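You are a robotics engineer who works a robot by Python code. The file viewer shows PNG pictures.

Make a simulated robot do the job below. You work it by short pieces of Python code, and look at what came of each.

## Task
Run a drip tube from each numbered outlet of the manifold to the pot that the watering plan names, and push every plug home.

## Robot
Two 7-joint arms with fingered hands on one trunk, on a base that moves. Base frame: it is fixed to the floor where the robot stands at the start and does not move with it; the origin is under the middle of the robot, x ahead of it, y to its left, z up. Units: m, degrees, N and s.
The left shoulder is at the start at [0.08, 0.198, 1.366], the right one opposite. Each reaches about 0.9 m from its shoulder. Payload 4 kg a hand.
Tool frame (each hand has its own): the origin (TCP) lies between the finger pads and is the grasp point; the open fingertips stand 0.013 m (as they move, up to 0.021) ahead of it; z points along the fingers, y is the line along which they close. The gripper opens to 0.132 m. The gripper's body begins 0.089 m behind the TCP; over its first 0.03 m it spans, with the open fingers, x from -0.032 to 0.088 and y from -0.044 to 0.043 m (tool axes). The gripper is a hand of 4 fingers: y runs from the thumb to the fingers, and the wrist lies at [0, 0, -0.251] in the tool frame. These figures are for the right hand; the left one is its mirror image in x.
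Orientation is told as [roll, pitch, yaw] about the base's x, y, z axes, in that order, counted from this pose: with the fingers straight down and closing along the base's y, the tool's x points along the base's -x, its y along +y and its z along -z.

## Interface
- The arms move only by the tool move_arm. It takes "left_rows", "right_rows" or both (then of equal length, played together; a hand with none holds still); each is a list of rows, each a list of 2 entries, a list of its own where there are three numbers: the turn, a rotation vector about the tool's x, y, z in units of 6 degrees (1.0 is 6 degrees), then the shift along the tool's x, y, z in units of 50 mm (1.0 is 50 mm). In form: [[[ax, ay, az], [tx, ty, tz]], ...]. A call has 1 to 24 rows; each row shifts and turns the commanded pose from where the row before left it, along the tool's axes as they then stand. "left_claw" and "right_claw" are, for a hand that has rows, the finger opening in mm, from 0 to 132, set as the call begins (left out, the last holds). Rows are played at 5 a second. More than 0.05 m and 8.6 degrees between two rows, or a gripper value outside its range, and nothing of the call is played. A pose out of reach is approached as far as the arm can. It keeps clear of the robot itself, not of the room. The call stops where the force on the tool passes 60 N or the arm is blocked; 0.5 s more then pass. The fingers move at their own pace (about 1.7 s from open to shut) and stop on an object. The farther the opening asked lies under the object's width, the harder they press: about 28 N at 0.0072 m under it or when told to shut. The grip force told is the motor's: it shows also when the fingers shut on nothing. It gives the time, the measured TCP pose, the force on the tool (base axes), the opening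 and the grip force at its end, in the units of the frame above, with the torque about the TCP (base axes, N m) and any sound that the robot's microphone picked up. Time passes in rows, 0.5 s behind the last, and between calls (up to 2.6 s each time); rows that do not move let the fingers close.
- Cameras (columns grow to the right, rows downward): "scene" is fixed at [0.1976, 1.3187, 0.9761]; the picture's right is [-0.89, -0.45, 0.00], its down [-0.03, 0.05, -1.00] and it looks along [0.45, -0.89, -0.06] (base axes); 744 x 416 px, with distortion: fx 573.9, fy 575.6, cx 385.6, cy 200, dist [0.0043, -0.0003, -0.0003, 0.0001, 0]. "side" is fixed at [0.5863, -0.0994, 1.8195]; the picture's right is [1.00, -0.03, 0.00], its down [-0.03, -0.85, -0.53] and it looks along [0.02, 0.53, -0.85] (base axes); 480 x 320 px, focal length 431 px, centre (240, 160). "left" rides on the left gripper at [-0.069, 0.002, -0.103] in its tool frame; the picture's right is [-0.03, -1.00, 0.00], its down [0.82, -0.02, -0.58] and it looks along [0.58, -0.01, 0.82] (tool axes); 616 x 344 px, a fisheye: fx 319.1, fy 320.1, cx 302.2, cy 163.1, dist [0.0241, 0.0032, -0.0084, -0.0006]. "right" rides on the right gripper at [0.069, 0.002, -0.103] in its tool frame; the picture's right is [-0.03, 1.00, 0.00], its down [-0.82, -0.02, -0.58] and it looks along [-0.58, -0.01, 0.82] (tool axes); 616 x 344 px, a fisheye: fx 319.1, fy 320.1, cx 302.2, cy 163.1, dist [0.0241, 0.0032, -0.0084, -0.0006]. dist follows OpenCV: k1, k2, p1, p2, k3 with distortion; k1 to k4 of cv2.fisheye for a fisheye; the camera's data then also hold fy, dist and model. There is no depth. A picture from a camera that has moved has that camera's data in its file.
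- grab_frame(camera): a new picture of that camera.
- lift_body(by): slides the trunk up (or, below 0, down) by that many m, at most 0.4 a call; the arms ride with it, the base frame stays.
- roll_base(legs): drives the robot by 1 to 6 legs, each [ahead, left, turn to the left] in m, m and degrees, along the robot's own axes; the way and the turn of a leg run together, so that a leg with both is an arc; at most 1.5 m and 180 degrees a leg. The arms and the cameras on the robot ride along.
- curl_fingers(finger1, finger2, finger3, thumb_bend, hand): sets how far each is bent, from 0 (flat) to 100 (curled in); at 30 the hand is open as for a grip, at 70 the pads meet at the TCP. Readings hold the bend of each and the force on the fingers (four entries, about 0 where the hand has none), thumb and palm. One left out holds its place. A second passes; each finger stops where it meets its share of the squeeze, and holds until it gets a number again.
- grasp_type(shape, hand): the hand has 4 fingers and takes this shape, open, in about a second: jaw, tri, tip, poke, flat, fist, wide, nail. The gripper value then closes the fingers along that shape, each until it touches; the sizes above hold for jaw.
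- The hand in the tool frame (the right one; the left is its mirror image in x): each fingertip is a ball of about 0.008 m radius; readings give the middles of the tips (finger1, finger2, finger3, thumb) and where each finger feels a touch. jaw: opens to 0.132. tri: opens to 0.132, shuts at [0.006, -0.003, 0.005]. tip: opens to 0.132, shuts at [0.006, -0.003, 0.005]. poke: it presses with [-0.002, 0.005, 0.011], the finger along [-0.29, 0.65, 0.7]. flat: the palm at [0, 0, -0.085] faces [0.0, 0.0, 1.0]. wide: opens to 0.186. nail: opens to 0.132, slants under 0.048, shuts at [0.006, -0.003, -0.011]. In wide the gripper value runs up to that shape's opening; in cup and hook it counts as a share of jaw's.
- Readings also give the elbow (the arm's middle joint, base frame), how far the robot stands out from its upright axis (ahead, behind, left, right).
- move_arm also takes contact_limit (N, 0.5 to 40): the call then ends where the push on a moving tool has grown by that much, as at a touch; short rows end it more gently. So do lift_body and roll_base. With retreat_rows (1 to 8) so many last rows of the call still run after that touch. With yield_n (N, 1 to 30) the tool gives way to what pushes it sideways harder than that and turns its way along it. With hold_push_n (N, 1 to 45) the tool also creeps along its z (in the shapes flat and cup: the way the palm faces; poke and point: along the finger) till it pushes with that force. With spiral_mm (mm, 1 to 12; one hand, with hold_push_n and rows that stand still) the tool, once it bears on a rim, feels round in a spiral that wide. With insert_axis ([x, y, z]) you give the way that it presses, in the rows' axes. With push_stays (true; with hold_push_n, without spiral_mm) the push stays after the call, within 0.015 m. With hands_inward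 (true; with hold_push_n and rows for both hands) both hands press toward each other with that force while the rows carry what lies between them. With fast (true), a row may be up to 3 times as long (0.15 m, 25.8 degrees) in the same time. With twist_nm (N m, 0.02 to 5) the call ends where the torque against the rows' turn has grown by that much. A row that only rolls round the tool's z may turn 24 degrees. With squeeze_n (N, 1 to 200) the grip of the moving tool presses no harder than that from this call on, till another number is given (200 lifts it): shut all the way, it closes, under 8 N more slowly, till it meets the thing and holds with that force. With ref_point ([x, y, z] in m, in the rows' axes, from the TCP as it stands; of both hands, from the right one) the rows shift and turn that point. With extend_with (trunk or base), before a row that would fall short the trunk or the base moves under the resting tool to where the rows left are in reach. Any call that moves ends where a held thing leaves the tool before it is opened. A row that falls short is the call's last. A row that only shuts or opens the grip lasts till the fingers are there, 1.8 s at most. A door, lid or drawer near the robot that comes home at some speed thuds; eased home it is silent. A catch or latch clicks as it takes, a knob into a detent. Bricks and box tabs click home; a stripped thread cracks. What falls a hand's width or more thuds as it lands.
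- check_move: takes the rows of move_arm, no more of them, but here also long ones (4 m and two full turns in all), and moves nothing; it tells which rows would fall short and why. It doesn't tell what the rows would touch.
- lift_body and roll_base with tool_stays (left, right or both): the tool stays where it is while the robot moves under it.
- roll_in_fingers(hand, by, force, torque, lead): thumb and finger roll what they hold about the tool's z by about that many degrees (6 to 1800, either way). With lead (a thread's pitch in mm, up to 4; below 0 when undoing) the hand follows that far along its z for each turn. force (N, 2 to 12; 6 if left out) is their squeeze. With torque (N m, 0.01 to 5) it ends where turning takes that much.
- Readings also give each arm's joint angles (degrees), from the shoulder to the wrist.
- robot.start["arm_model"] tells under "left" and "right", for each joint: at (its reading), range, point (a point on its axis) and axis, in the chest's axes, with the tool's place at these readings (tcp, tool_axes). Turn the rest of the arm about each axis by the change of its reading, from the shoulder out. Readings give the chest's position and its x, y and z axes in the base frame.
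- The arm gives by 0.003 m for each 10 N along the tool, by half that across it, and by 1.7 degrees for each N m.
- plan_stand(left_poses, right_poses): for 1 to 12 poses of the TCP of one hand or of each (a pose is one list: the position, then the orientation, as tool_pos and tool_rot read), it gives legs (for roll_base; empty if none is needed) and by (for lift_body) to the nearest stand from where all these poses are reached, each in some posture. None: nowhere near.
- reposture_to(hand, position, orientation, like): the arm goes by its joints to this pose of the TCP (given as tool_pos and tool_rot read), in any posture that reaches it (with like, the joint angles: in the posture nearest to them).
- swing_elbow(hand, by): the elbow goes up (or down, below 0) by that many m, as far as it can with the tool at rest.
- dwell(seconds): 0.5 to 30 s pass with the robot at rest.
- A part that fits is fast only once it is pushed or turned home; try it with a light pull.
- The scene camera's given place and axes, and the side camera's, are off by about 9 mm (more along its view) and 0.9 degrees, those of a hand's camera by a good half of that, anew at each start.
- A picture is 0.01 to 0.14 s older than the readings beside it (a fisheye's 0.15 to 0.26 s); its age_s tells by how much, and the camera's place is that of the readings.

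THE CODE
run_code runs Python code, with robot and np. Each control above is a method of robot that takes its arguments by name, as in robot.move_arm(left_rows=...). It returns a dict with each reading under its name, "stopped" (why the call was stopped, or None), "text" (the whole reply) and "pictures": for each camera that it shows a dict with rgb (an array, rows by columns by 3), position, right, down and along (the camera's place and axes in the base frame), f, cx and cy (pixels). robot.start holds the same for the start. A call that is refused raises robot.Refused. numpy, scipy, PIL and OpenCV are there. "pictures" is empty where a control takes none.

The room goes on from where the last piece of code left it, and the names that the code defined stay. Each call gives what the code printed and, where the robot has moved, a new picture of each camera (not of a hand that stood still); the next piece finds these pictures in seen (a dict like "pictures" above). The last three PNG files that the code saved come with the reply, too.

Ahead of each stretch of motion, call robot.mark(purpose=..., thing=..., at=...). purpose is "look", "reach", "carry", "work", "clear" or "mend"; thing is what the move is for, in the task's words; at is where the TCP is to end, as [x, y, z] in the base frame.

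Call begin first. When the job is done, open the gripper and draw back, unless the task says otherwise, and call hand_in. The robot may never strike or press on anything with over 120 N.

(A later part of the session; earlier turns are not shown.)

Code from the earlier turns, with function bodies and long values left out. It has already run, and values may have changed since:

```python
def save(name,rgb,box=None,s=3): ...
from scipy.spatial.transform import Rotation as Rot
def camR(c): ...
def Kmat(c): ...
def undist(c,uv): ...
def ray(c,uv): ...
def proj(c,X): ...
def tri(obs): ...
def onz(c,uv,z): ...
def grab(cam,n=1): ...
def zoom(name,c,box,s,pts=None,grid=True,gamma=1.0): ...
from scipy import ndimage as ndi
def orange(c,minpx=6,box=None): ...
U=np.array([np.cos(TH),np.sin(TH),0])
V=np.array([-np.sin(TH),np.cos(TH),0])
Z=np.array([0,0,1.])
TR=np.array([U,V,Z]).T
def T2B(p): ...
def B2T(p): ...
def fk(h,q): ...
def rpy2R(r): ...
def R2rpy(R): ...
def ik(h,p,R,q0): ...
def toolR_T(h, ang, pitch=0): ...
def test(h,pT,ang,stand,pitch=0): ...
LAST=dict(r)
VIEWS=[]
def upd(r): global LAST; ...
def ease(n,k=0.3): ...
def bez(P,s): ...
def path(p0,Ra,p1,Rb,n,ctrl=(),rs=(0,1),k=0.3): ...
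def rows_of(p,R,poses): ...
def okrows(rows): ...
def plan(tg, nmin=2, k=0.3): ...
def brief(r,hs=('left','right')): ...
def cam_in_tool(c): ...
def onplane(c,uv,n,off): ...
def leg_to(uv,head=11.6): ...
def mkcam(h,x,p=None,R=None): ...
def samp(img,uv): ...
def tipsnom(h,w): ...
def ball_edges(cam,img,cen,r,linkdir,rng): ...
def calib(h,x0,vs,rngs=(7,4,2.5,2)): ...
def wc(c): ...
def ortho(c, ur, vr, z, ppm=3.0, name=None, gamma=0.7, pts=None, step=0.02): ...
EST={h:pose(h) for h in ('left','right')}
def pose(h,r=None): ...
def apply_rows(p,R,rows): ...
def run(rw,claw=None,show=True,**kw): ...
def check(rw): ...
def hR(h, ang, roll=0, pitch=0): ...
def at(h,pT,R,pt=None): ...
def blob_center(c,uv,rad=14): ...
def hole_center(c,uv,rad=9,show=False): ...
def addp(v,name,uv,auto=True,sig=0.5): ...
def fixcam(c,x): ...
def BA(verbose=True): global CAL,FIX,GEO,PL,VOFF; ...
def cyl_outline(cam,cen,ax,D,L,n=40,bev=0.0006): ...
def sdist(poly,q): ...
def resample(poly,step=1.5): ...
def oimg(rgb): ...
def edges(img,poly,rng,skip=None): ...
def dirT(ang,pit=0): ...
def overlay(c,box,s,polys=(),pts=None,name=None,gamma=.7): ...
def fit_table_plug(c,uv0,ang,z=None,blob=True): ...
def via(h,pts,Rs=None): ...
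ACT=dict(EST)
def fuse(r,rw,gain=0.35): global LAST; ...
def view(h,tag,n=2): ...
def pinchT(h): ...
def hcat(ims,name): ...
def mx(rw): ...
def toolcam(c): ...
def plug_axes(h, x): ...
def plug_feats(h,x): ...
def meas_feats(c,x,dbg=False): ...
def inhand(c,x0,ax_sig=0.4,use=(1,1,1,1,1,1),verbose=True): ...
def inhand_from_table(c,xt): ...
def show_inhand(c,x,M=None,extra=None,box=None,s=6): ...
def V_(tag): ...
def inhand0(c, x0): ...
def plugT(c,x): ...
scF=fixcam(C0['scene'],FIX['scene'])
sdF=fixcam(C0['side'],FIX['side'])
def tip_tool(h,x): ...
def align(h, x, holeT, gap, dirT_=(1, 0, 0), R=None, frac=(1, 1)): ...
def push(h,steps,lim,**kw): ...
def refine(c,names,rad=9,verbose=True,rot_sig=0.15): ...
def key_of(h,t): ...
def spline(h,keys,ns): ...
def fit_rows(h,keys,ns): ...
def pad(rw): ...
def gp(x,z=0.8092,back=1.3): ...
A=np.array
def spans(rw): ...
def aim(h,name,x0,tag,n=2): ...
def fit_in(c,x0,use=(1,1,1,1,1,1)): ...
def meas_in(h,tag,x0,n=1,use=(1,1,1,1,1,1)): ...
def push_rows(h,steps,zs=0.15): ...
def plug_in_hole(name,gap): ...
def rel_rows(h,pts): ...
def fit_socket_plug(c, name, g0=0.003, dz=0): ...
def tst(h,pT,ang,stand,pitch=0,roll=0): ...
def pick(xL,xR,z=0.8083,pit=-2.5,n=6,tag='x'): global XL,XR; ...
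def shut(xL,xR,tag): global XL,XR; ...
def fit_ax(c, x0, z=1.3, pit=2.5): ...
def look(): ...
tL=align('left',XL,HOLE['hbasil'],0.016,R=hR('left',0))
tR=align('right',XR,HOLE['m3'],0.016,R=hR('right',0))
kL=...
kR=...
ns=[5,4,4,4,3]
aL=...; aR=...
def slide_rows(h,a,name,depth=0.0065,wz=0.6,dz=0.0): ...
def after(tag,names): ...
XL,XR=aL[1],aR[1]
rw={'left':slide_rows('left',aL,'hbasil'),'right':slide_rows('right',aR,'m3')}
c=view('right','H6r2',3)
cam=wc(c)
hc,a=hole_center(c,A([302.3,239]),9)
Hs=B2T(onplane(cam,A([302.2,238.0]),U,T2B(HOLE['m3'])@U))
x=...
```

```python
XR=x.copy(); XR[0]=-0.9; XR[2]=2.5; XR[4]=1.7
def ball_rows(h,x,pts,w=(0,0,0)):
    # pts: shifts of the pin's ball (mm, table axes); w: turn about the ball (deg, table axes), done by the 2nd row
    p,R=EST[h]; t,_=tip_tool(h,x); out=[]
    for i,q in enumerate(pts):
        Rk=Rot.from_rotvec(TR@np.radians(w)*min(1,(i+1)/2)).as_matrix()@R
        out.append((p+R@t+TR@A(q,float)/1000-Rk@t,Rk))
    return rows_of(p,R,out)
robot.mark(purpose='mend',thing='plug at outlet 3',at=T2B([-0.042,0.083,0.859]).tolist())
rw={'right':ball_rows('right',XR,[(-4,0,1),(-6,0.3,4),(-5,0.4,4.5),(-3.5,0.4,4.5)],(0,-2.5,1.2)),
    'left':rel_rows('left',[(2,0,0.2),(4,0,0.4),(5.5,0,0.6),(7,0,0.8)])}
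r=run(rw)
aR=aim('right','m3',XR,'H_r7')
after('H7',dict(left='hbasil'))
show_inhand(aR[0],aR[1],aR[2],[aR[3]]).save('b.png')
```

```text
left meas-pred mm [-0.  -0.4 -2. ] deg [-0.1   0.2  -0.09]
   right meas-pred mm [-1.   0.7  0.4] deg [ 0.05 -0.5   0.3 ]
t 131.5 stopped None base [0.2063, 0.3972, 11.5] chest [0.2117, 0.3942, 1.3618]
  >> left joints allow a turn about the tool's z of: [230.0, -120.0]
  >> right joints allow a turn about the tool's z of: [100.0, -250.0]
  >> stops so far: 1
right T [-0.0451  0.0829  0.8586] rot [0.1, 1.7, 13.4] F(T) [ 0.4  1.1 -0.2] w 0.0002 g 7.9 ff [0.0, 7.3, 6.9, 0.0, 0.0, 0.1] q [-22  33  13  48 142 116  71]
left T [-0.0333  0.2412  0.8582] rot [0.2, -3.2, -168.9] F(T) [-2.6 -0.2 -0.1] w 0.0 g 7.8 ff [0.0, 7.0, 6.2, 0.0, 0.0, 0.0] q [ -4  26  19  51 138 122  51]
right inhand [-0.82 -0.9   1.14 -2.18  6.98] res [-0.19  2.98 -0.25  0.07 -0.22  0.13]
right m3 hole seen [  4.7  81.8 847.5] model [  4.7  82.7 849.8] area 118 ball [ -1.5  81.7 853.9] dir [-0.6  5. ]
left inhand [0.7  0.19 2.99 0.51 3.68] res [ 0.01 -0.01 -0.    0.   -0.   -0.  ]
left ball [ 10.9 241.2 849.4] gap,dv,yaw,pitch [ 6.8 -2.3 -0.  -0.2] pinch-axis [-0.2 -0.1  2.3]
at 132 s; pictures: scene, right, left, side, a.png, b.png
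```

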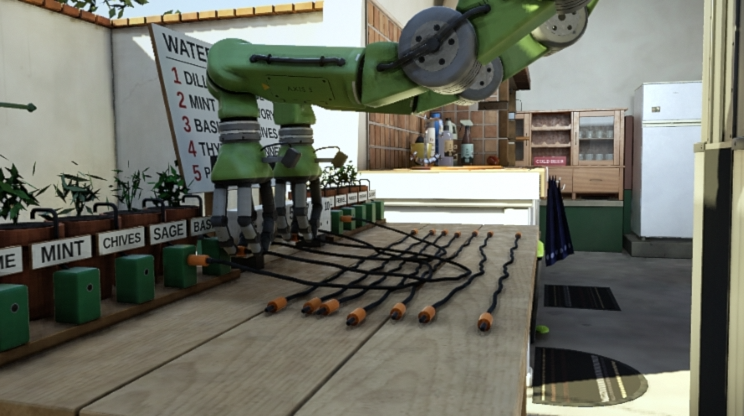

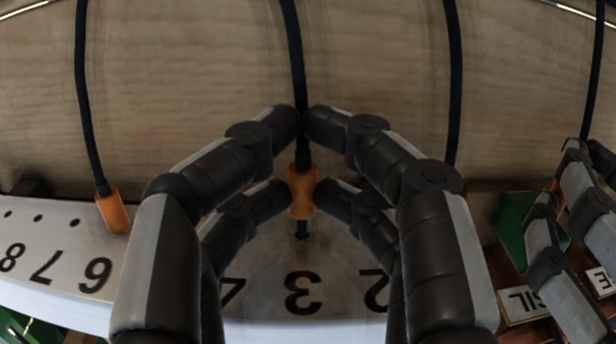

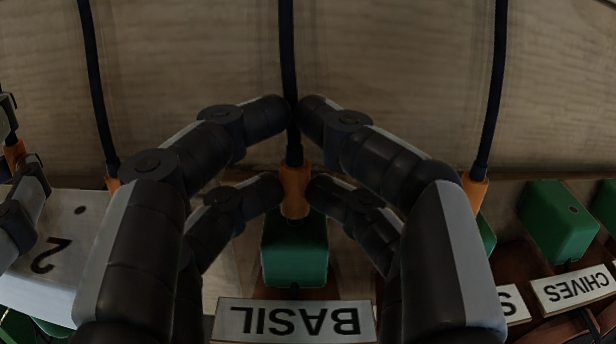

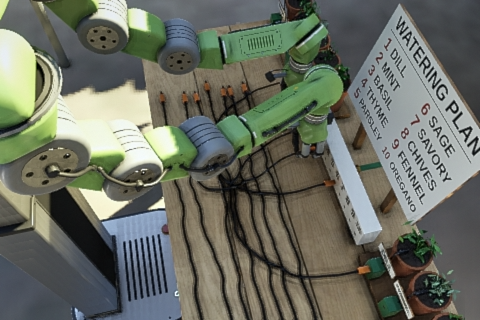

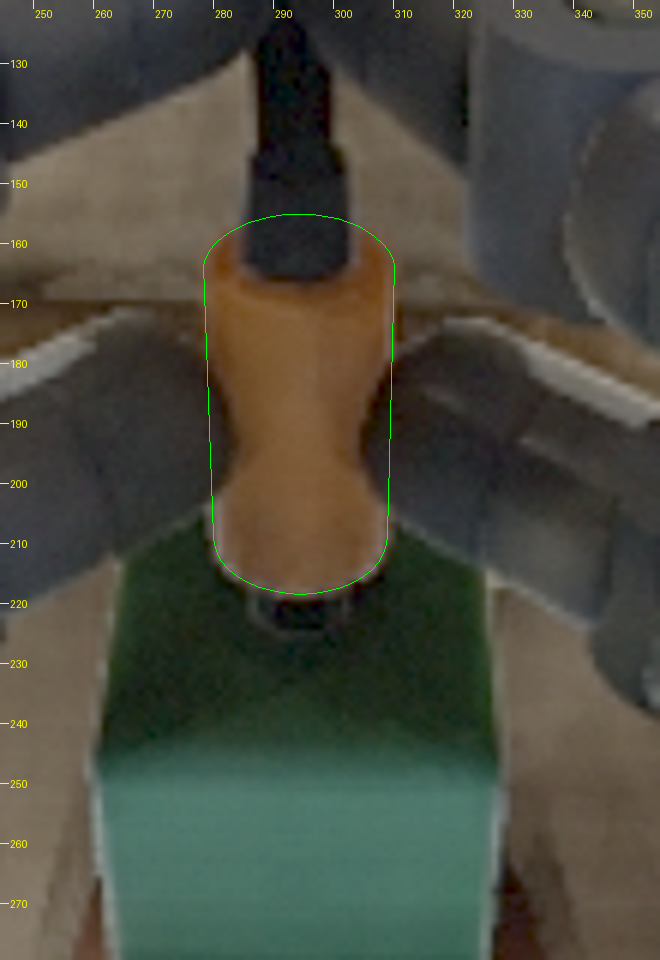

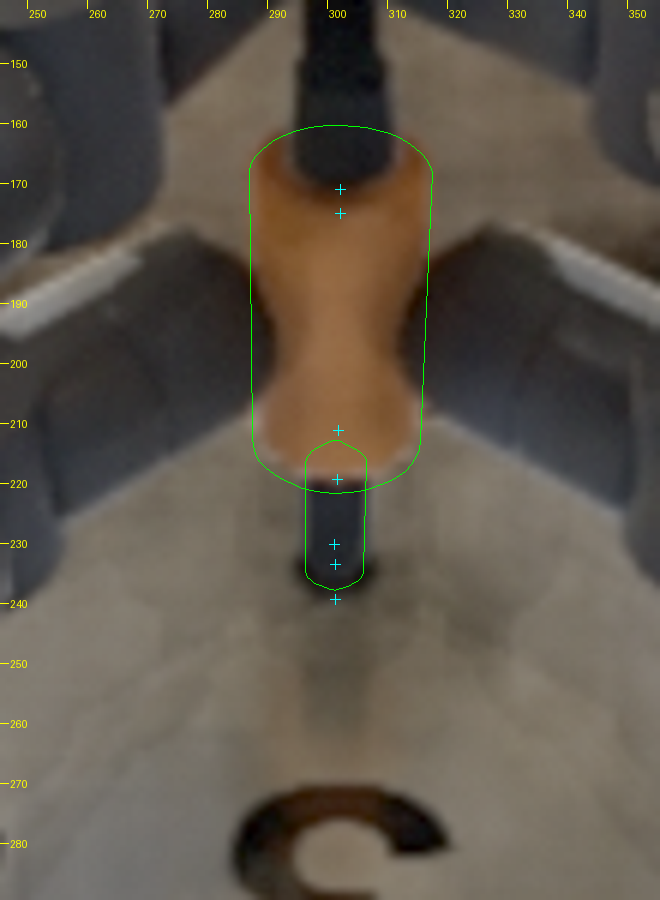

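```python
def aim2(h,name,x0,tag,n=2):
    # close to the hole: the pin hides part of it, so use its upper rim
    c=view(h,tag,n); cam=wc(c); x,M=fit_in(c,x0,(1,1,0,1,1,0)); tip,d=plugT(c,x)
    q=proj(cam,T2B(HOLE[name]+[0,0,0.0031])); g=c['rgb'].astype(float).mean(-1)[...,None]
    s=np.arange(-6,6.01,.125); pr=np.mean([samp(g,q+np.c_[0*s+k,s])[:,0] for k in (-1.5,0,1.5)],0)
    yr=q[1]+s[np.argmax(ndi.gaussian_filter1d(pr,5,order=1))]
    s2=np.arange(-12,12.01,.125); pr=np.mean([samp(g,np.c_[q[0]+s2,0*s2+yr-k])[:,0] for k in (2.5,3.5,4.5)],0); G=ndi.gaussian_filter1d(pr,5,order=1)
    xr=q[0]+(s2[np.argmin(G[:len(s2)//2])]+s2[len(s2)//2+np.argmax(G[len(s2)//2:])])/2
    Hs=B2T(onplane(cam,A([xr,yr]),U,T2B(HOLE[name])@U))-[0,0,0.0031]
    print(h,name,'hole seen',np.round(Hs*1000,1),'ball',np.round(tip*1000,1),'dir',np.round(np.degrees([np.arctan2(d[1],d[0]),np.arcsin(d[2])]),1))
    return c,x,M,A([xr,yr]),Hs,tip,d
aR=aim2('right','m3',XR,'H_r8',3)
show_inhand(aR[0],aR[1],None,[aR[3]]).save('b.png')
```

```text
right inhand [-0.9  -0.82  2.53 -1.66  1.27] res [-0.  0. -0.  0. -0.  0.]
right m3 hole seen [  4.7  81.8 848.6] ball [ -1.5  82.  849.9] dir [-0.1 -0.8]
at 132 s; pictures: b.png
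```

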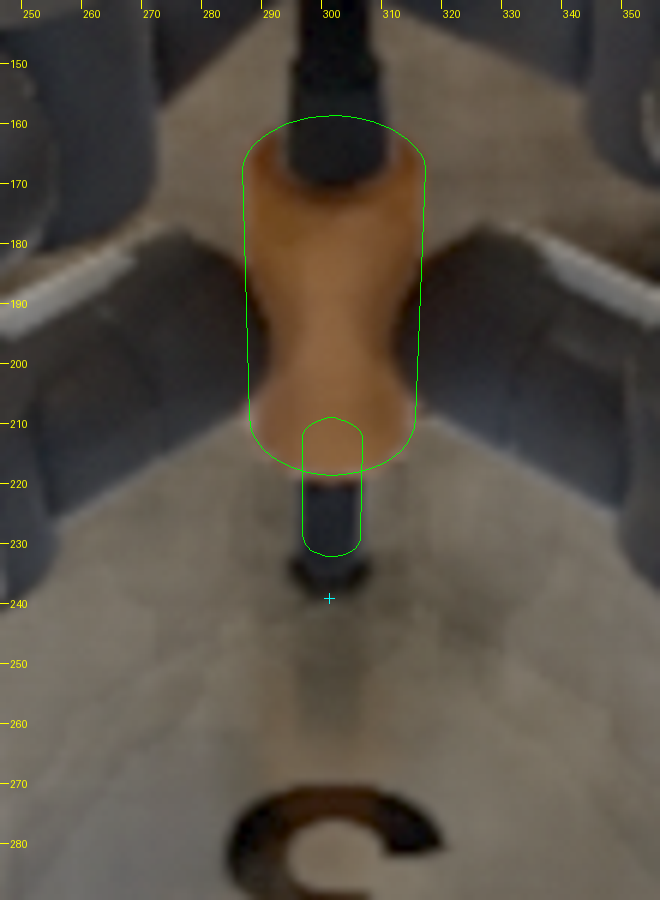

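```python
XR=aR[1]
robot.mark(purpose='work',thing='plugs into outlet 3 and the BASIL pot',at=T2B([-0.026,0.083,0.858]).tolist())
r=run({'right':rel_rows('right',[(2.5,-0.1,-0.5),(5,-0.2,-0.6),(7.5,-0.2,-0.6),(10,-0.2,-0.4),(13,-0.2,0)])},contact_limit=7)
after('H9',dict(left='hbasil',right='m3'))
```

```text
right meas-pred mm [-0.8  0.9  1.4] deg [-0.07 -0.13  0.1 ]
t 133.0 stopped None base [0.2063, 0.3972, 11.5] chest [0.2111, 0.3941, 1.3618]
  >> right joints allow a turn about the tool's z of: [100.0, -250.0]
  >> stops so far: 1
right T [-0.0322  0.0831  0.8598] rot [0.0, 1.9, 13.3] F(T) [-2.4 -0.4 -0.2] w 0.0002 g 8.7 ff [0.1, 6.9, 6.4, 0.0, 0.0, 0.1] q [-21  37  10  44 143 114  72]
left inhand [0.71 0.15 2.96 0.11 2.16] res [-0.  0.  0. -0.  0. -0.]
left ball [ 11.1 241.2 849.2] gap,dv,yaw,pitch [ 6.6 -2.4 -0.6  0. ] pinch-axis [-0.2 -0.1  2.8]
right inhand [-0.89 -0.85  3.31 -1.56 -0.26] res [-0.01  0.01  0.    0.   -0.    0.  ]
right ball [ 11.2  82.2 849. ] gap,dv,yaw,pitch [ 7.6 -0.4  0.4 -5.1] pinch-axis [2.  0.8 1.6]
at 133 s; pictures: scene, right, side, a.png
```

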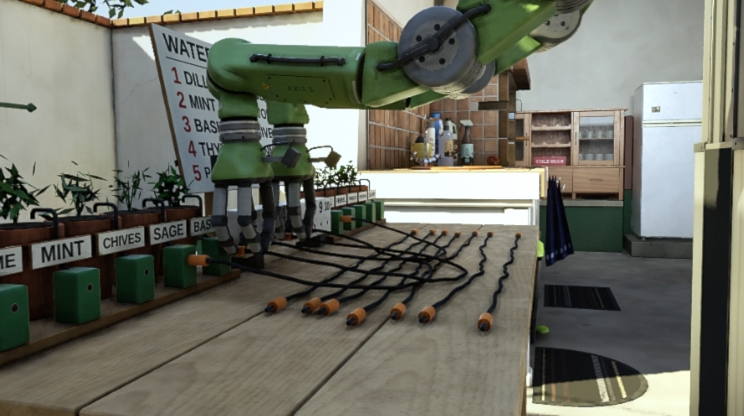

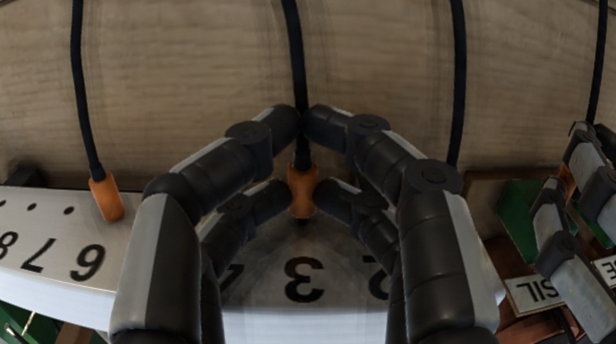

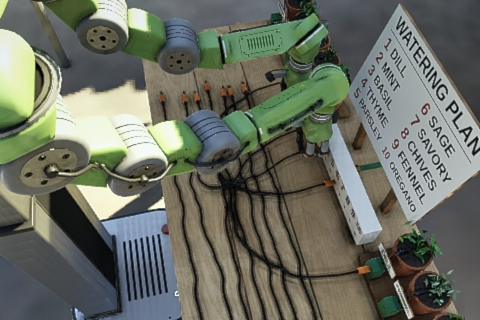

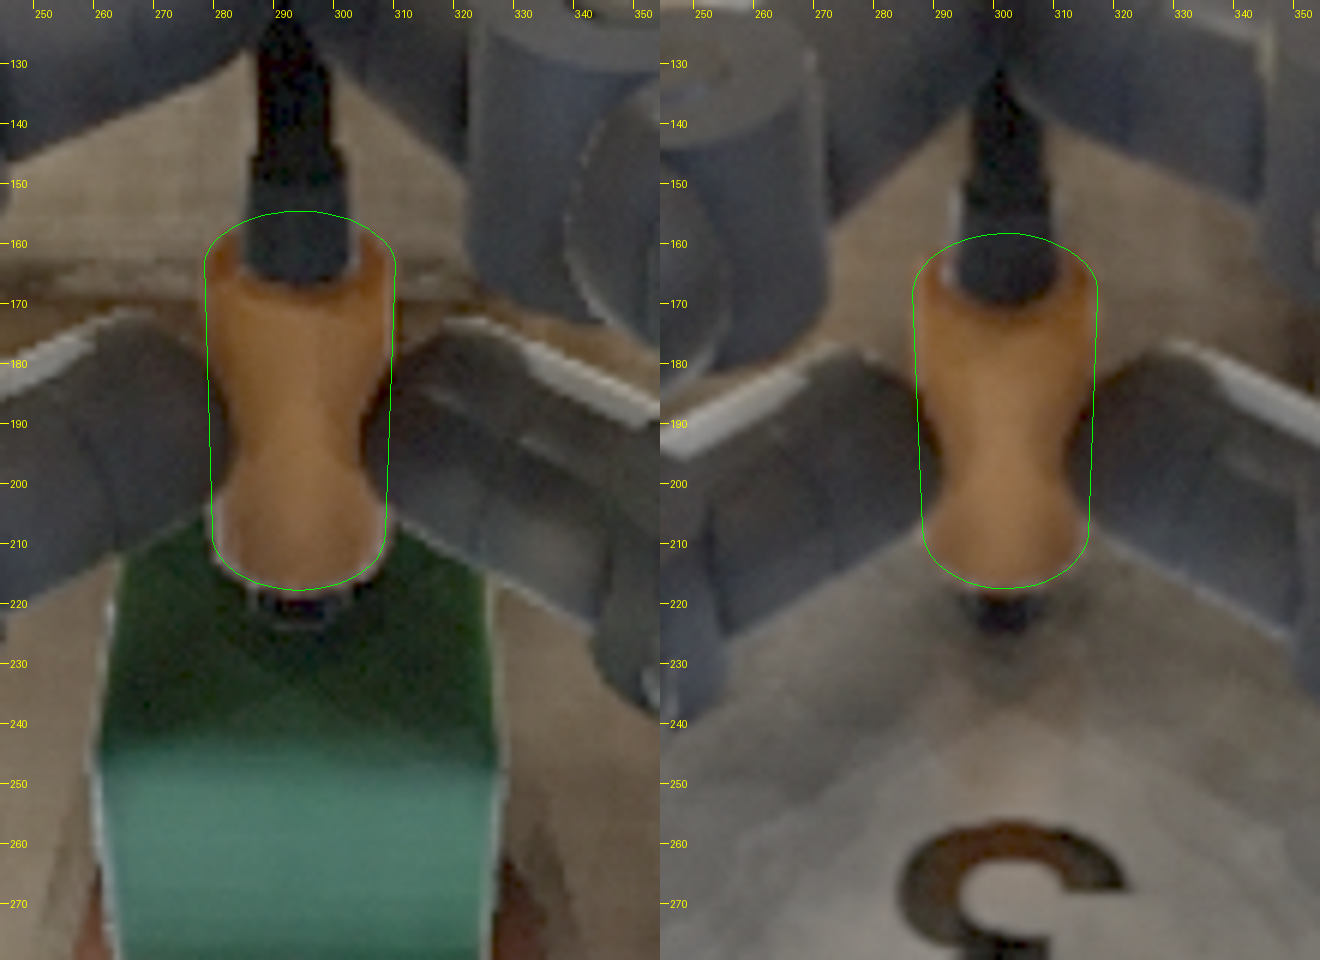

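```python
def home_rows(h,gap,f0=2.5,zs=0.15,dv=0):
    tot=gap+(21-f0)*0.45; n=int(np.ceil(tot/2.6)); st=np.linspace(0,tot,n+1)[1:]
    back=(21-1)*0.45
    pts=[(a,dv*a/tot,zs*a) for a in st]+[(tot-back/2,dv,zs*(tot-back/2)),(tot-back,dv,zs*(tot-back)*0.7)]
    return rel_rows(h,pts)
r=run({'right':home_rows('right',7.0)},contact_limit=27,retreat_rows=2,squeeze_n=20)
if 'snap' in r['text']:
    r=run({'left':home_rows('left',6.6)},contact_limit=27,retreat_rows=2,squeeze_n=20)
after('H10',dict(left='hbasil',right='m3'))
```

```text
right meas-pred mm [-0.2 -0.6  1.9] deg [ 0.07 -0.48  0.16]
t 135.6 stopped None base [0.2065, 0.3972, 11.5] chest [0.2115, 0.3944, 1.3618]
  >> right joints allow a turn about the tool's z of: [100.0, -250.0]
  >> heard: snap
  >> stops so far: 1
right T [-0.0256  0.0819  0.8614] rot [0.1, 1.5, 13.4] F(T) [ 0.5  1.4 -0.5] w 0.0002 g 4.9 ff [0.0, 4.9, 3.8, 0.1, 0.0, 0.0] q [-21  39  10  43 144 112  72]
   left meas-pred mm [ 0.5  0.5 -1.7] deg [ 0.   0.  -0.1]
t 137.5 stopped None base [0.2065, 0.3972, 11.4] chest [0.2115, 0.3948, 1.3618]
  >> left joints allow a turn about the tool's z of: [230.0, -120.0]
  >> heard: snap
  >> stops so far: 1
left T [-0.0269  0.2421  0.8591] rot [0.1, -3.0, -168.9] F(T) [-1.7  1.6 -1.7] w 0.0 g 19.7 ff [0.1, 15.8, 16.9, 0.1, 0.0, 0.0] q [ -4  28  18  50 139 121  52]
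left inhand [ 0.71 -0.28  3.78 -0.21  2.38] res [-0.  0. -0. -0.  0. -0.]
left ball [ 17.4 241.4 849.1] gap,dv,yaw,pitch [-2.5  4.9 17.4 -0. ] pinch-axis [-3.5 -3.3  3.4]
right inhand [-0.89 -0.34  4.61 -0.06  0.5 ] res [-0.01  0.01 -0.    0.   -0.   -0.  ]
right ball [ 16.9  82.6 851. ] gap,dv,yaw,pitch [-4.6 -0.5  1.9 -7.9] pinch-axis [-4.4  0.3  5.1]
at 138 s; pictures: scene, right, left, side, a.png
```

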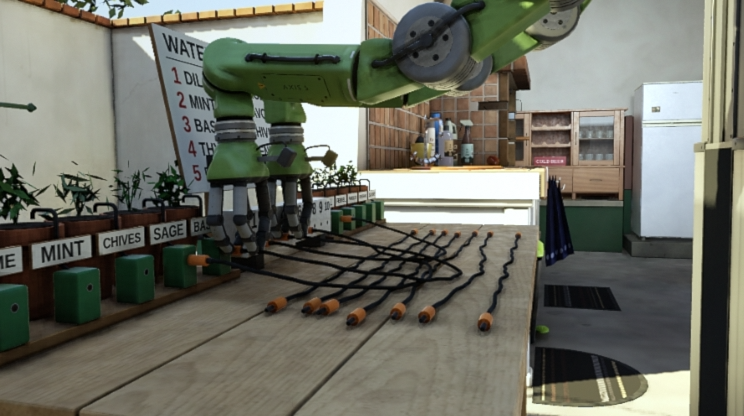

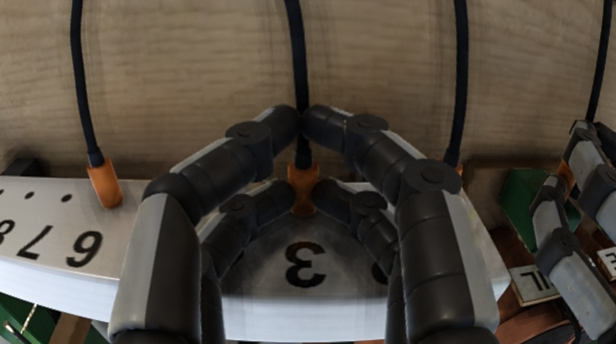

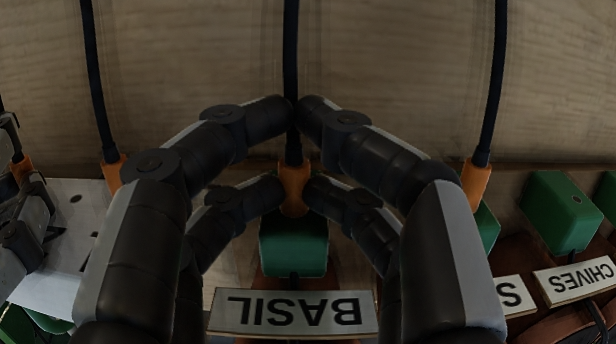

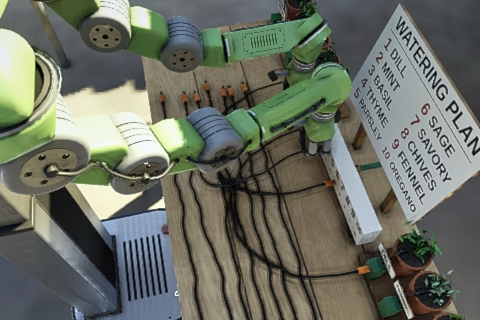

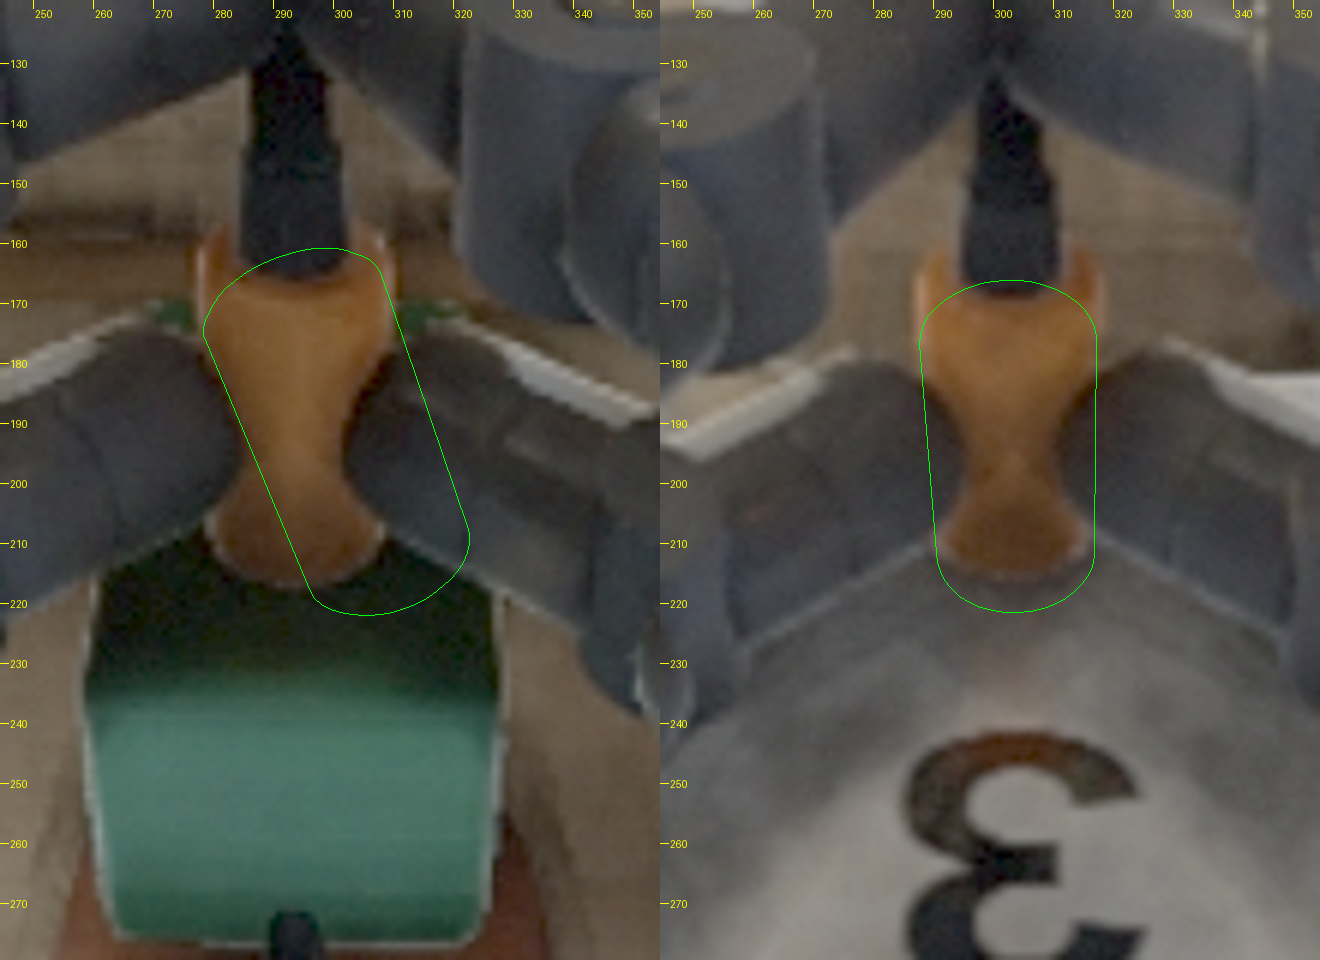

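```python
cd=grab('side',4); s=dict(sdF); s['rgb']=cd['rgb']
ortho(s,(-0.46,0.06),(-0.5,0.68),0.806,1.25,'a.png',step=0.05)
cs=grab('scene',4); s=dict(scF); s['rgb']=cs['rgb']
ortho(s,(-0.46,0.0),(-0.5,0.68),0.808,1.25,'b.png',step=0.05)
for st in ([-0.66,-0.10,1.36],[-0.66,-0.14,1.36],[-0.66,-0.14,1.32],[-0.65,-0.14,1.33]):
    print(st); print('  ins',tst('left',[-0.008,-0.133,0.853],0,st),tst('right',[-0.008,-0.346,0.853],0,st)); print('  pick',tst('left',[-0.14,0.369,0.809],90,st),tst('right',[-0.14,-0.387,0.809],-90,st),' out',tst('left',[-0.35,st[1]+0.37,0.92],90,st,10))
```

```text
[-0.66, -0.1, 1.36]
  ins ([-23, 67, -12, 19, 155, 87, 87], np.float64(3.8)) ([5, 39, 7, 44, 144, 111, 49], np.float64(0.0))
  pick ([30, 27, 9, 55, 144, 111, 114], np.float64(0.0)) ([9, 14, 10, 74, 138, 121, 129], np.float64(0.0))  out ([25, -32, 40, 110, 108, 150, 88], np.float64(0.0))
[-0.66, -0.14, 1.36]
  ins ([-19, 54, -2, 30, 150, 98, 79], np.float64(0.0)) ([1, 39, 8, 45, 144, 111, 53], np.float64(0.0))
  pick ([34, 33, 7, 47, 146, 106, 113], np.float64(0.0)) ([4, 13, 10, 76, 138, 122, 134], np.float64(0.0))  out ([25, -32, 40, 110, 108, 150, 88], np.float64(0.0))
[-0.66, -0.14, 1.32]
  ins ([-19, 49, 4, 38, 144, 112, 73], np.float64(0.0)) ([1, 36, 13, 49, 138, 122, 47], np.float64(0.0))
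  pick ([34, 31, 10, 54, 141, 117, 107], np.float64(0.0)) ([4, 10, 17, 77, 131, 132, 127], np.float64(0.0))  out ([25, -45, 65, 99, 108, 150, 88], np.float64(0.0))
[-0.65, -0.14, 1.33]
  ins ([-19, 45, 6, 41, 143, 112, 72], np.float64(0.0)) ([1, 33, 14, 51, 138, 122, 47], np.float64(0.0))
  pick ([34, 29, 10, 55, 141, 116, 107], np.float64(0.0)) ([4, 9, 15, 80, 132, 131, 128], np.float64(0.0))  out ([26, -44, 60, 102, 109, 149, 88], np.float64(0.0))
at 138 s; pictures: a.png, b.png
```

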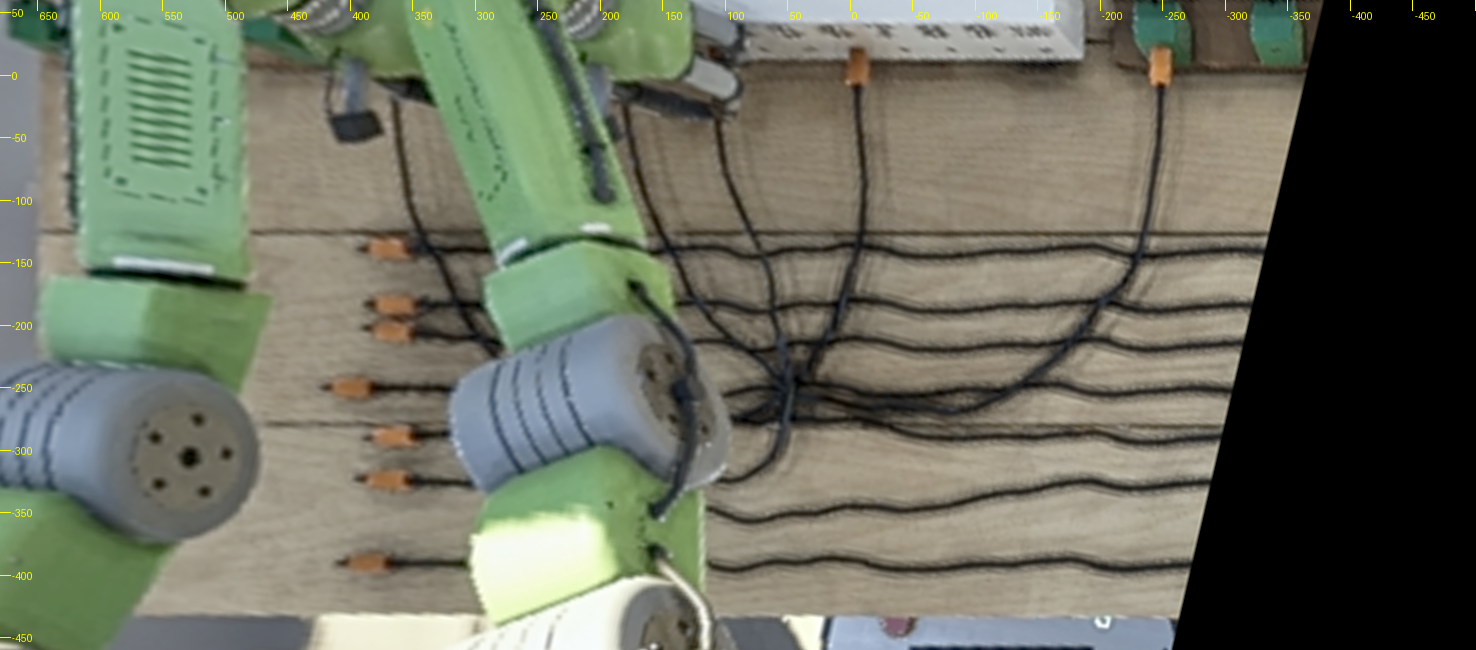

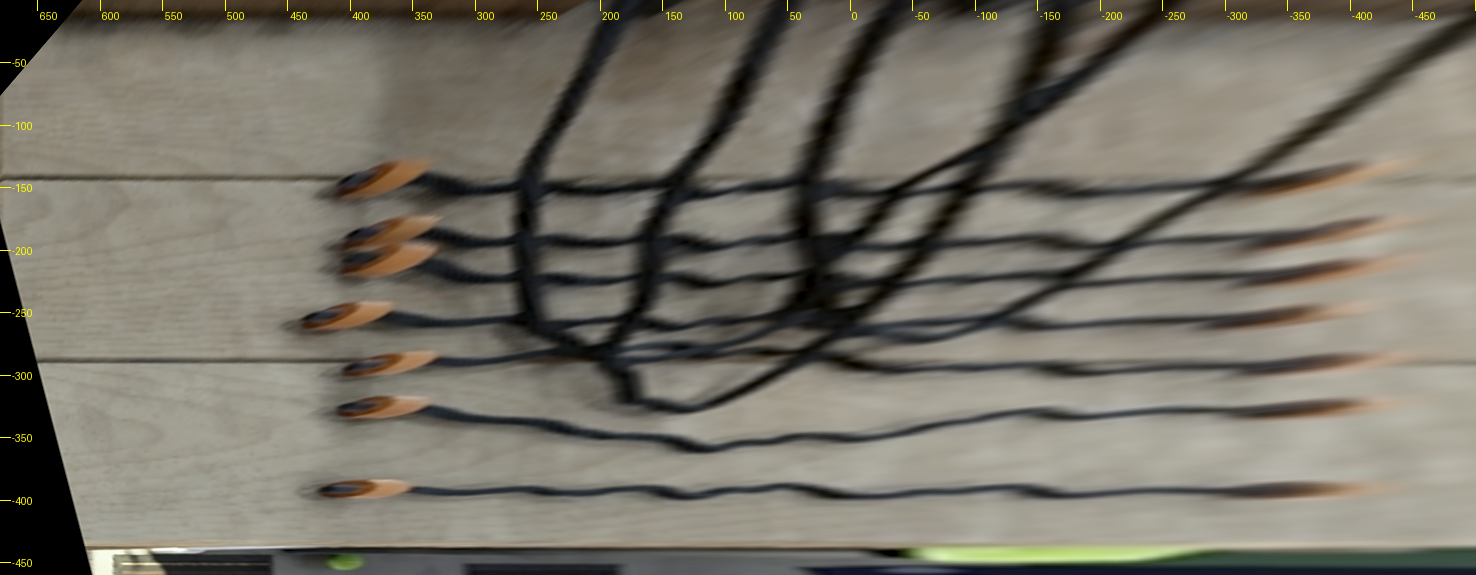

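```python
def settle():
    global LAST
    r=robot.grab_frame(camera='side'); r=robot.grab_frame(camera='side')
    if 'left_tool_pos' in r: fuse(r,None)
    else: print('no readings')
    return r
def base_uv(): return B2T(A(LAST['chest position']))[:2]
def roll_to(uv,**kw):
    leg=leg_to(uv); r=robot.roll_base(legs=[leg],**kw); fuse(r,None); brief(r); settle(); print('base',base_uv(),pinchT('left'),pinchT('right')); return r
def leave_keys(h,tgt,ang,pit=-2.5,roll=0):
    p=key_of(h,dict(p=EST[h][0],R=EST[h][1]))[0]; R=EST[h][1]; tgt=A(tgt,float)
    k1=at(h,p+[-0.001,0,0.002],R); k2=at(h,p+[-0.012,0,0.034],R)
    mid=(p+tgt)/2; mid[0]=min(-0.062,mid[0]-0.005); mid[2]=0.902
    return [k1,k2,(mid,ang*0.5,roll*0.5,pit*0.5),(tgt,ang,roll,pit)]
P=A([-0.66,-0.04]); D=np.r_[P-base_uv(),0]
robot.mark(purpose='clear',thing='plugs at outlet 3 and BASIL',at=T2B([-0.10,0.5,0.88]).tolist())
kL=leave_keys('left',A([-0.140,0.394,0.875])-D,90); kR=leave_keys('right',A([-0.141,-0.386,0.875])-D,-90)
rw=pad({'left':fit_rows('left',kL,[2,3,7,7]),'right':fit_rows('right',kR,[2,3,7,7])}); print(mx(rw),D)
if check(rw):
    r=run(rw,claw=dict(left=20,right=19),squeeze_n=8)
    robot.mark(purpose='reach',thing='drip tube plugs (tube for outlet 9 and FENNEL)',at=T2B([-0.14,0.351,0.815]).tolist())
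    roll_to(P)
    cl=view('left','G_l0'); cr=view('right','G_r0')
    xL,oL,_=fit_table_plug(cl,(-0.140,0.369),90); xR,oR,_=fit_table_plug(cr,(-0.141,-0.387),-90); print(xL,xR)
    hcat([overlay(cl,(150,0,460,240),2.5,[oL]),overlay(cr,(150,0,460,240),2.5,[oR])],'a.png')
```

```text
{'left': (np.float64(7.9), 25, 20), 'right': (np.float64(7.9), 32, 20)} [-0.0384 -0.1191  0.    ]
every row is in reach
   left meas-pred mm [ 2.4 -1.3  0.2] deg [ 0.1   0.4  -0.22]
   right meas-pred mm [-0.5 -0.8  1.6] deg [-0.2  -0.3   0.19]
t 143.3 stopped None base [0.2063, 0.3972, 11.5] chest [0.2112, 0.3939, 1.3618]
  >> left joints allow a turn about the tool's z of: [290.0, -70.0]
  >> right joints allow a turn about the tool's z of: [60.0, -290.0]
  >> stops so far: 1
left T [-0.0992  0.494   0.881 ] rot [-0.4, -2.4, -78.6] F(T) [-0.  -0.7  0.9] w 0.0195 g 0.1 ff [0.0, 0.0, 0.0, 0.0, 0.1, 0.0] q [ 27  21  17  65 134 132 105]
right T [-0.1031 -0.25    0.8824] rot [0.3, 2.3, -78.2] F(T) [-0.6 -0.1  0. ] w 0.0201 g 0.0 ff [0.1, 0.0, 0.1, 0.0, 0.0, 0.0] q [ 18  12  22  74 130 138 110]
t 145.2 stopped None base [0.1924, 0.2695, 11.4] chest [0.1959, 0.2678, 1.3627]
  >> stops so far: 1
left T [-0.1379  0.3725  0.8825] rot [0.1, -2.3, -78.8] F(T) [ 0.3 -1.  -0.3] w 0.0195 g 0.0 ff [0.0, 0.0, 0.0, 0.1, 0.0, 0.0] q [ 27  21  18  65 134 132 105]
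right T [-0.1458 -0.3723  0.8838] rot [0.4, 2.3, -78.5] F(T) [ 0.1 -0.8  0.2] w 0.0201 g 0.1 ff [0.0, 0.0, 0.0, 0.0, 0.0, 0.0] q [ 18  12  22  74 130 138 110]
no readings
base [-0.6624 -0.0422] [-0.1378  0.3903  0.8768] [-0.1458 -0.3901  0.8781]
[-140.1335  364.7052   89.6206] [-142.8498 -391.5771  -90.0978]
at 145 s; pictures: scene, right, left, side, a.png
```

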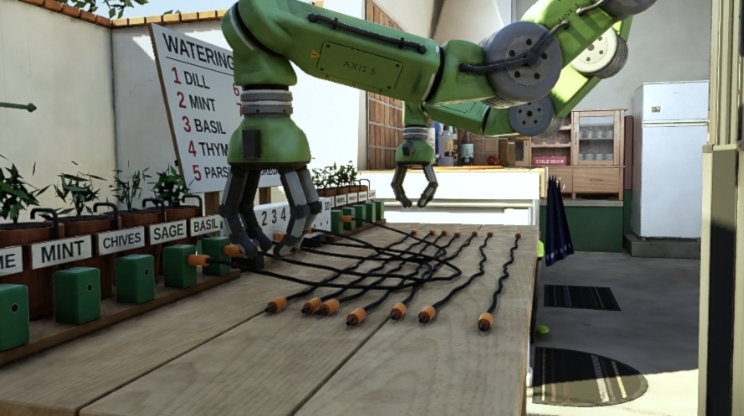

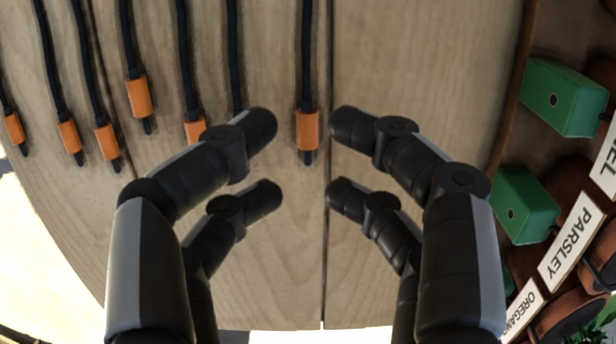

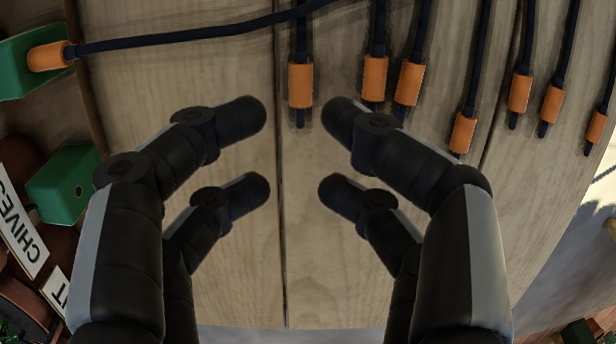

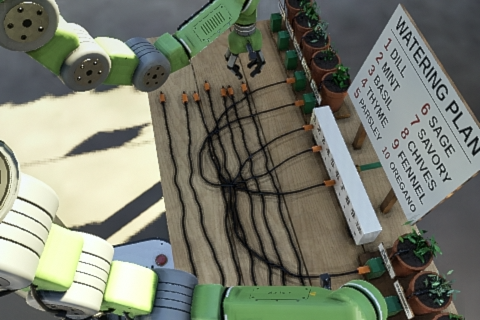

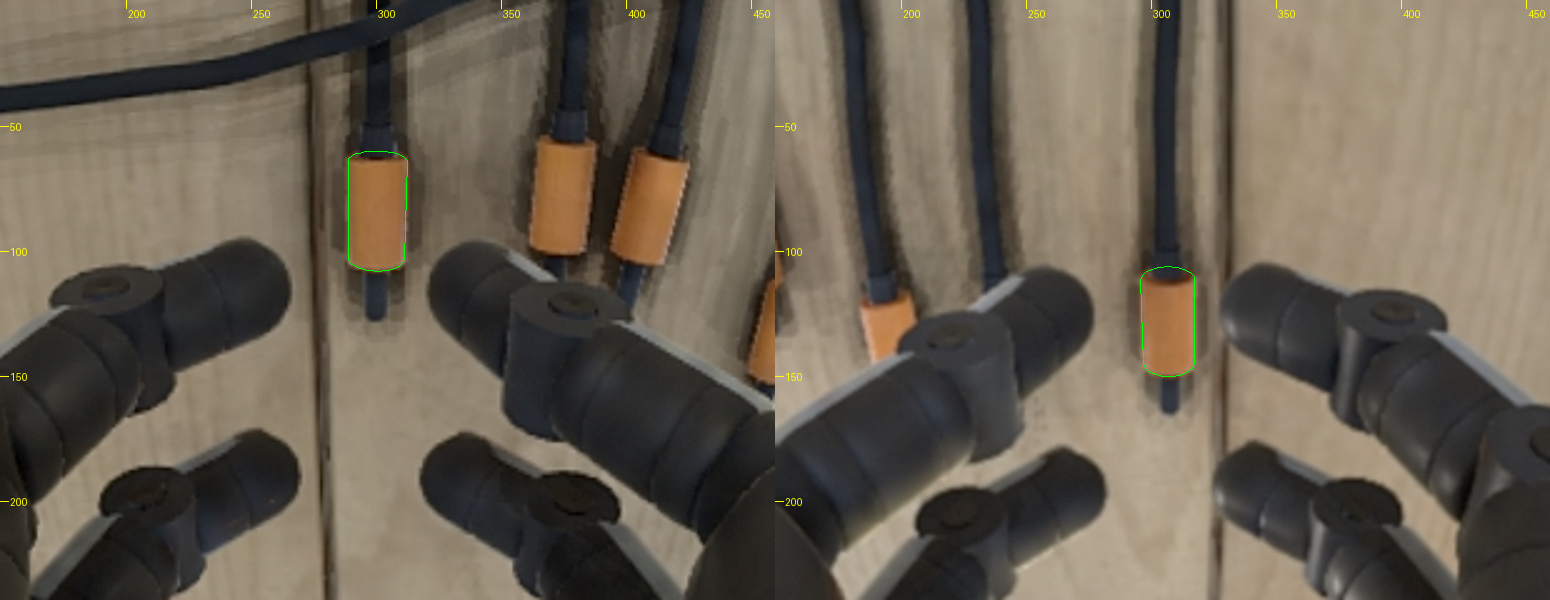

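```python
MOUNT={}
for h in ('left','right'):
    vs=[c for c in VIEWS if c['h']==h and not c['tag'].startswith('G_')][-25:]
    ts=A([c['R'].T@(A(c['position'])-c['p']) for c in vs]); Rs=Rot.from_matrix([c['R'].T@camR(c).T for c in vs])
    print(h,np.round(np.median(ts,0)*1000,1),np.round(ts.std(0)*1000,1),np.round(np.degrees((Rs*Rs.mean().inv()).as_rotvec().std(0)),2))
    MOUNT[h]=(np.median(ts,0),Rs.mean().as_matrix())
def settle():
    for h in ('left','right'):
        c=grab(h,1); t,Rm=MOUNT[h]; R=camR(c).T@Rm.T; p=A(c['position'])-R@t
        print(' settle',h,np.round((p-ACT[h][0])@TR*1000,1),np.round(np.degrees(Rot.from_matrix(R@ACT[h][1].T).as_rotvec()@TR),2))
        R=Rot.from_matrix([R,ACT[h][1]]).mean().as_matrix()
        EST[h]=ACT[h]=(p,R)
settle()
cl=view('left','G_l0'); cr=view('right','G_r0')
xL,oL,_=fit_table_plug(cl,(-0.140,0.369),90); xR,oR,_=fit_table_plug(cr,(-0.141,-0.387),-90); print(xL,xR)
cam=wc(cl); cs=grab('scene',3); s=dict(scF); s['rgb']=cs['rgb']
for q in ((180,36),(240,28),(300,12),(325,3)):
    print(q,[np.round(B2T(onz(cam,A(q,float),z))*1000).tolist() for z in (0.81,0.82,0.83,0.84)])
pts=[proj(s,onz(cam,A(q,float),z)) for q in ((180,36),(240,28),(300,12)) for z in (0.81,0.82,0.83,0.84)]
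zoom('a.png',cs,(180,230,400,330),7,pts=pts,gamma=.7)
for n,uv,a in (('F',(-0.183,0.363),90),('E',(-0.204,0.365),85)): print(n,fit_table_plug(cl,uv,a)[0])
```

```text
left [ -69.3    2.  -103.7] [1.  0.8 0.9] [0.09 0.12 0.12]
right [  70.1    1.8 -103.4] [1.4 1.  0.9] [0.1  0.15 0.1 ]
 settle left [-1.   0.5 -0.5] [-0.01 -0.02 -0.07]
 settle right [ 1.4 -1.  -1.4] [ 0.18 -0.08  0.01]
[-141.1278  364.9536   89.5459] [-141.4172 -391.481   -90.1449]
(180, 36) [[-72.0, 333.0, 810.0], [-76.0, 332.0, 820.0], [-80.0, 330.0, 830.0], [-84.0, 329.0, 840.0]]
(240, 28) [[-108.0, 331.0, 810.0], [-109.0, 329.0, 820.0], [-111.0, 328.0, 830.0], [-113.0, 327.0, 840.0]]
(300, 12) [[-141.0, 322.0, 810.0], [-141.0, 322.0, 820.0], [-141.0, 321.0, 830.0], [-141.0, 320.0, 840.0]]
(325, 3) [[-154.0, 317.0, 810.0], [-153.0, 317.0, 820.0], [-153.0, 316.0, 830.0], [-152.0, 315.0, 840.0]]
F [-185.2309  359.7886   89.8457]
E [-207.4882  361.4596   83.7589]
at 145 s; pictures: a.png
```

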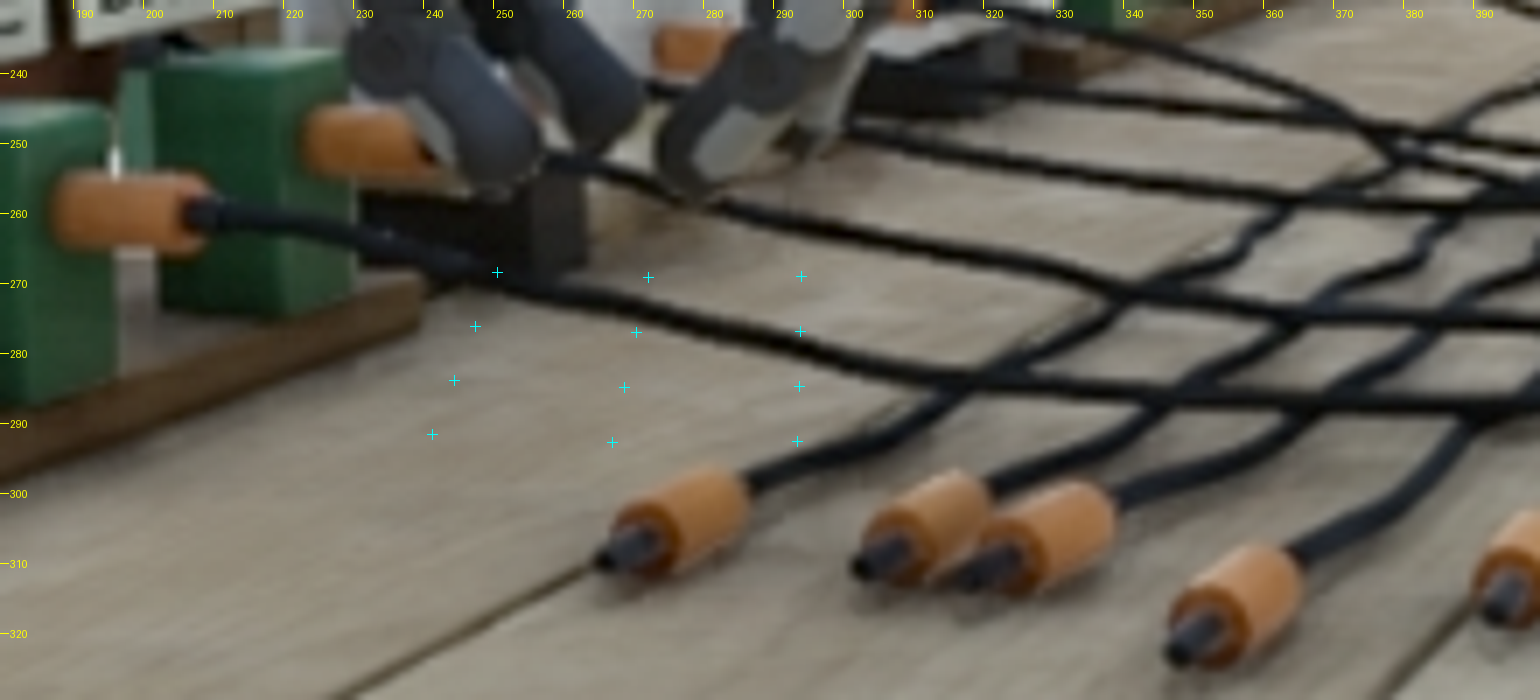

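```python
def settle():
    for h in ('left','right'):
        c=grab(h,1); t,Rm=MOUNT[h]; R=camR(c).T@Rm.T; p=A(c['position'])-R@t
        EST[h]=ACT[h]=((p+ACT[h][0])/2,Rot.from_matrix([R,ACT[h][1]]).mean().as_matrix())
rw={'left':fit_rows('left',[(gp(xL,0.835,-21),xL[2],0,-2.5),(gp(xL,0.8135,-17),xL[2],0,-2.5),(gp(xL,0.8115,-2),xL[2],0,-2.5),(gp(xL,0.8084),xL[2],0,-2.5)],[3,2,3,2]),
    'right':fit_rows('right',[(gp(xR,0.826),xR[2],0,-2.5),(gp(xR,0.8084),xR[2],0,-2.5)],[5,5])}
r=run(pad(rw),contact_limit=9)
print(pinchT('left'),pinchT('right'))
cl=view('left','G_l1',1); cr=view('right','G_r1',1)
xL,oL,_=fit_table_plug(cl,xL[:2]/1000,90); xR,oR,_=fit_table_plug(cr,xR[:2]/1000,-90); print(xL,xR)
print(inhand_from_table(cl,xL),inhand_from_table(cr,xR))
```

```text
left meas-pred mm [2.2 2.4 0.7] deg [ 0.2  -0.1   0.06]
   right meas-pred mm [ 1.1  2.8 -0.1] deg [-0.1   0.    0.04]
t 149.2 stopped None base [0.1925, 0.2698, 11.4] chest [0.1952, 0.2712, 1.3616]
  >> left joints allow a turn about the tool's z of: [290.0, -50.0]
  >> right joints allow a turn about the tool's z of: [50.0, -300.0]
  >> stops so far: 1
left T [-0.1391  0.3483  0.8149] rot [0.1, -2.3, -78.8] F(T) [-0.5  0.2  3.7] w 0.0198 g 0.0 ff [0.1, 1.4, 1.9, 0.0, 0.0, 0.0] q [ 24  21  10  63 143 117 116]
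right T [-0.1403 -0.3696  0.8141] rot [0.0, 2.4, -78.5] F(T) [-0.   0.3 -0.5] w 0.0201 g 0.1 ff [0.0, 0.4, 0.1, 0.1, 0.0, 0.0] q [ 18  16  12  68 142 120 122]
[-0.139   0.3661  0.8092] [-0.141  -0.3892  0.8084]
[-139.1011  366.6657   90.1726] [-141.0185 -389.2675  -90.002 ]
[0.6822 0.1331 2.1558 0.5691 2.3009] [0.114  0.0137 1.3791 0.1273 2.465 ]
at 149 s; pictures: scene, right, left, side
```

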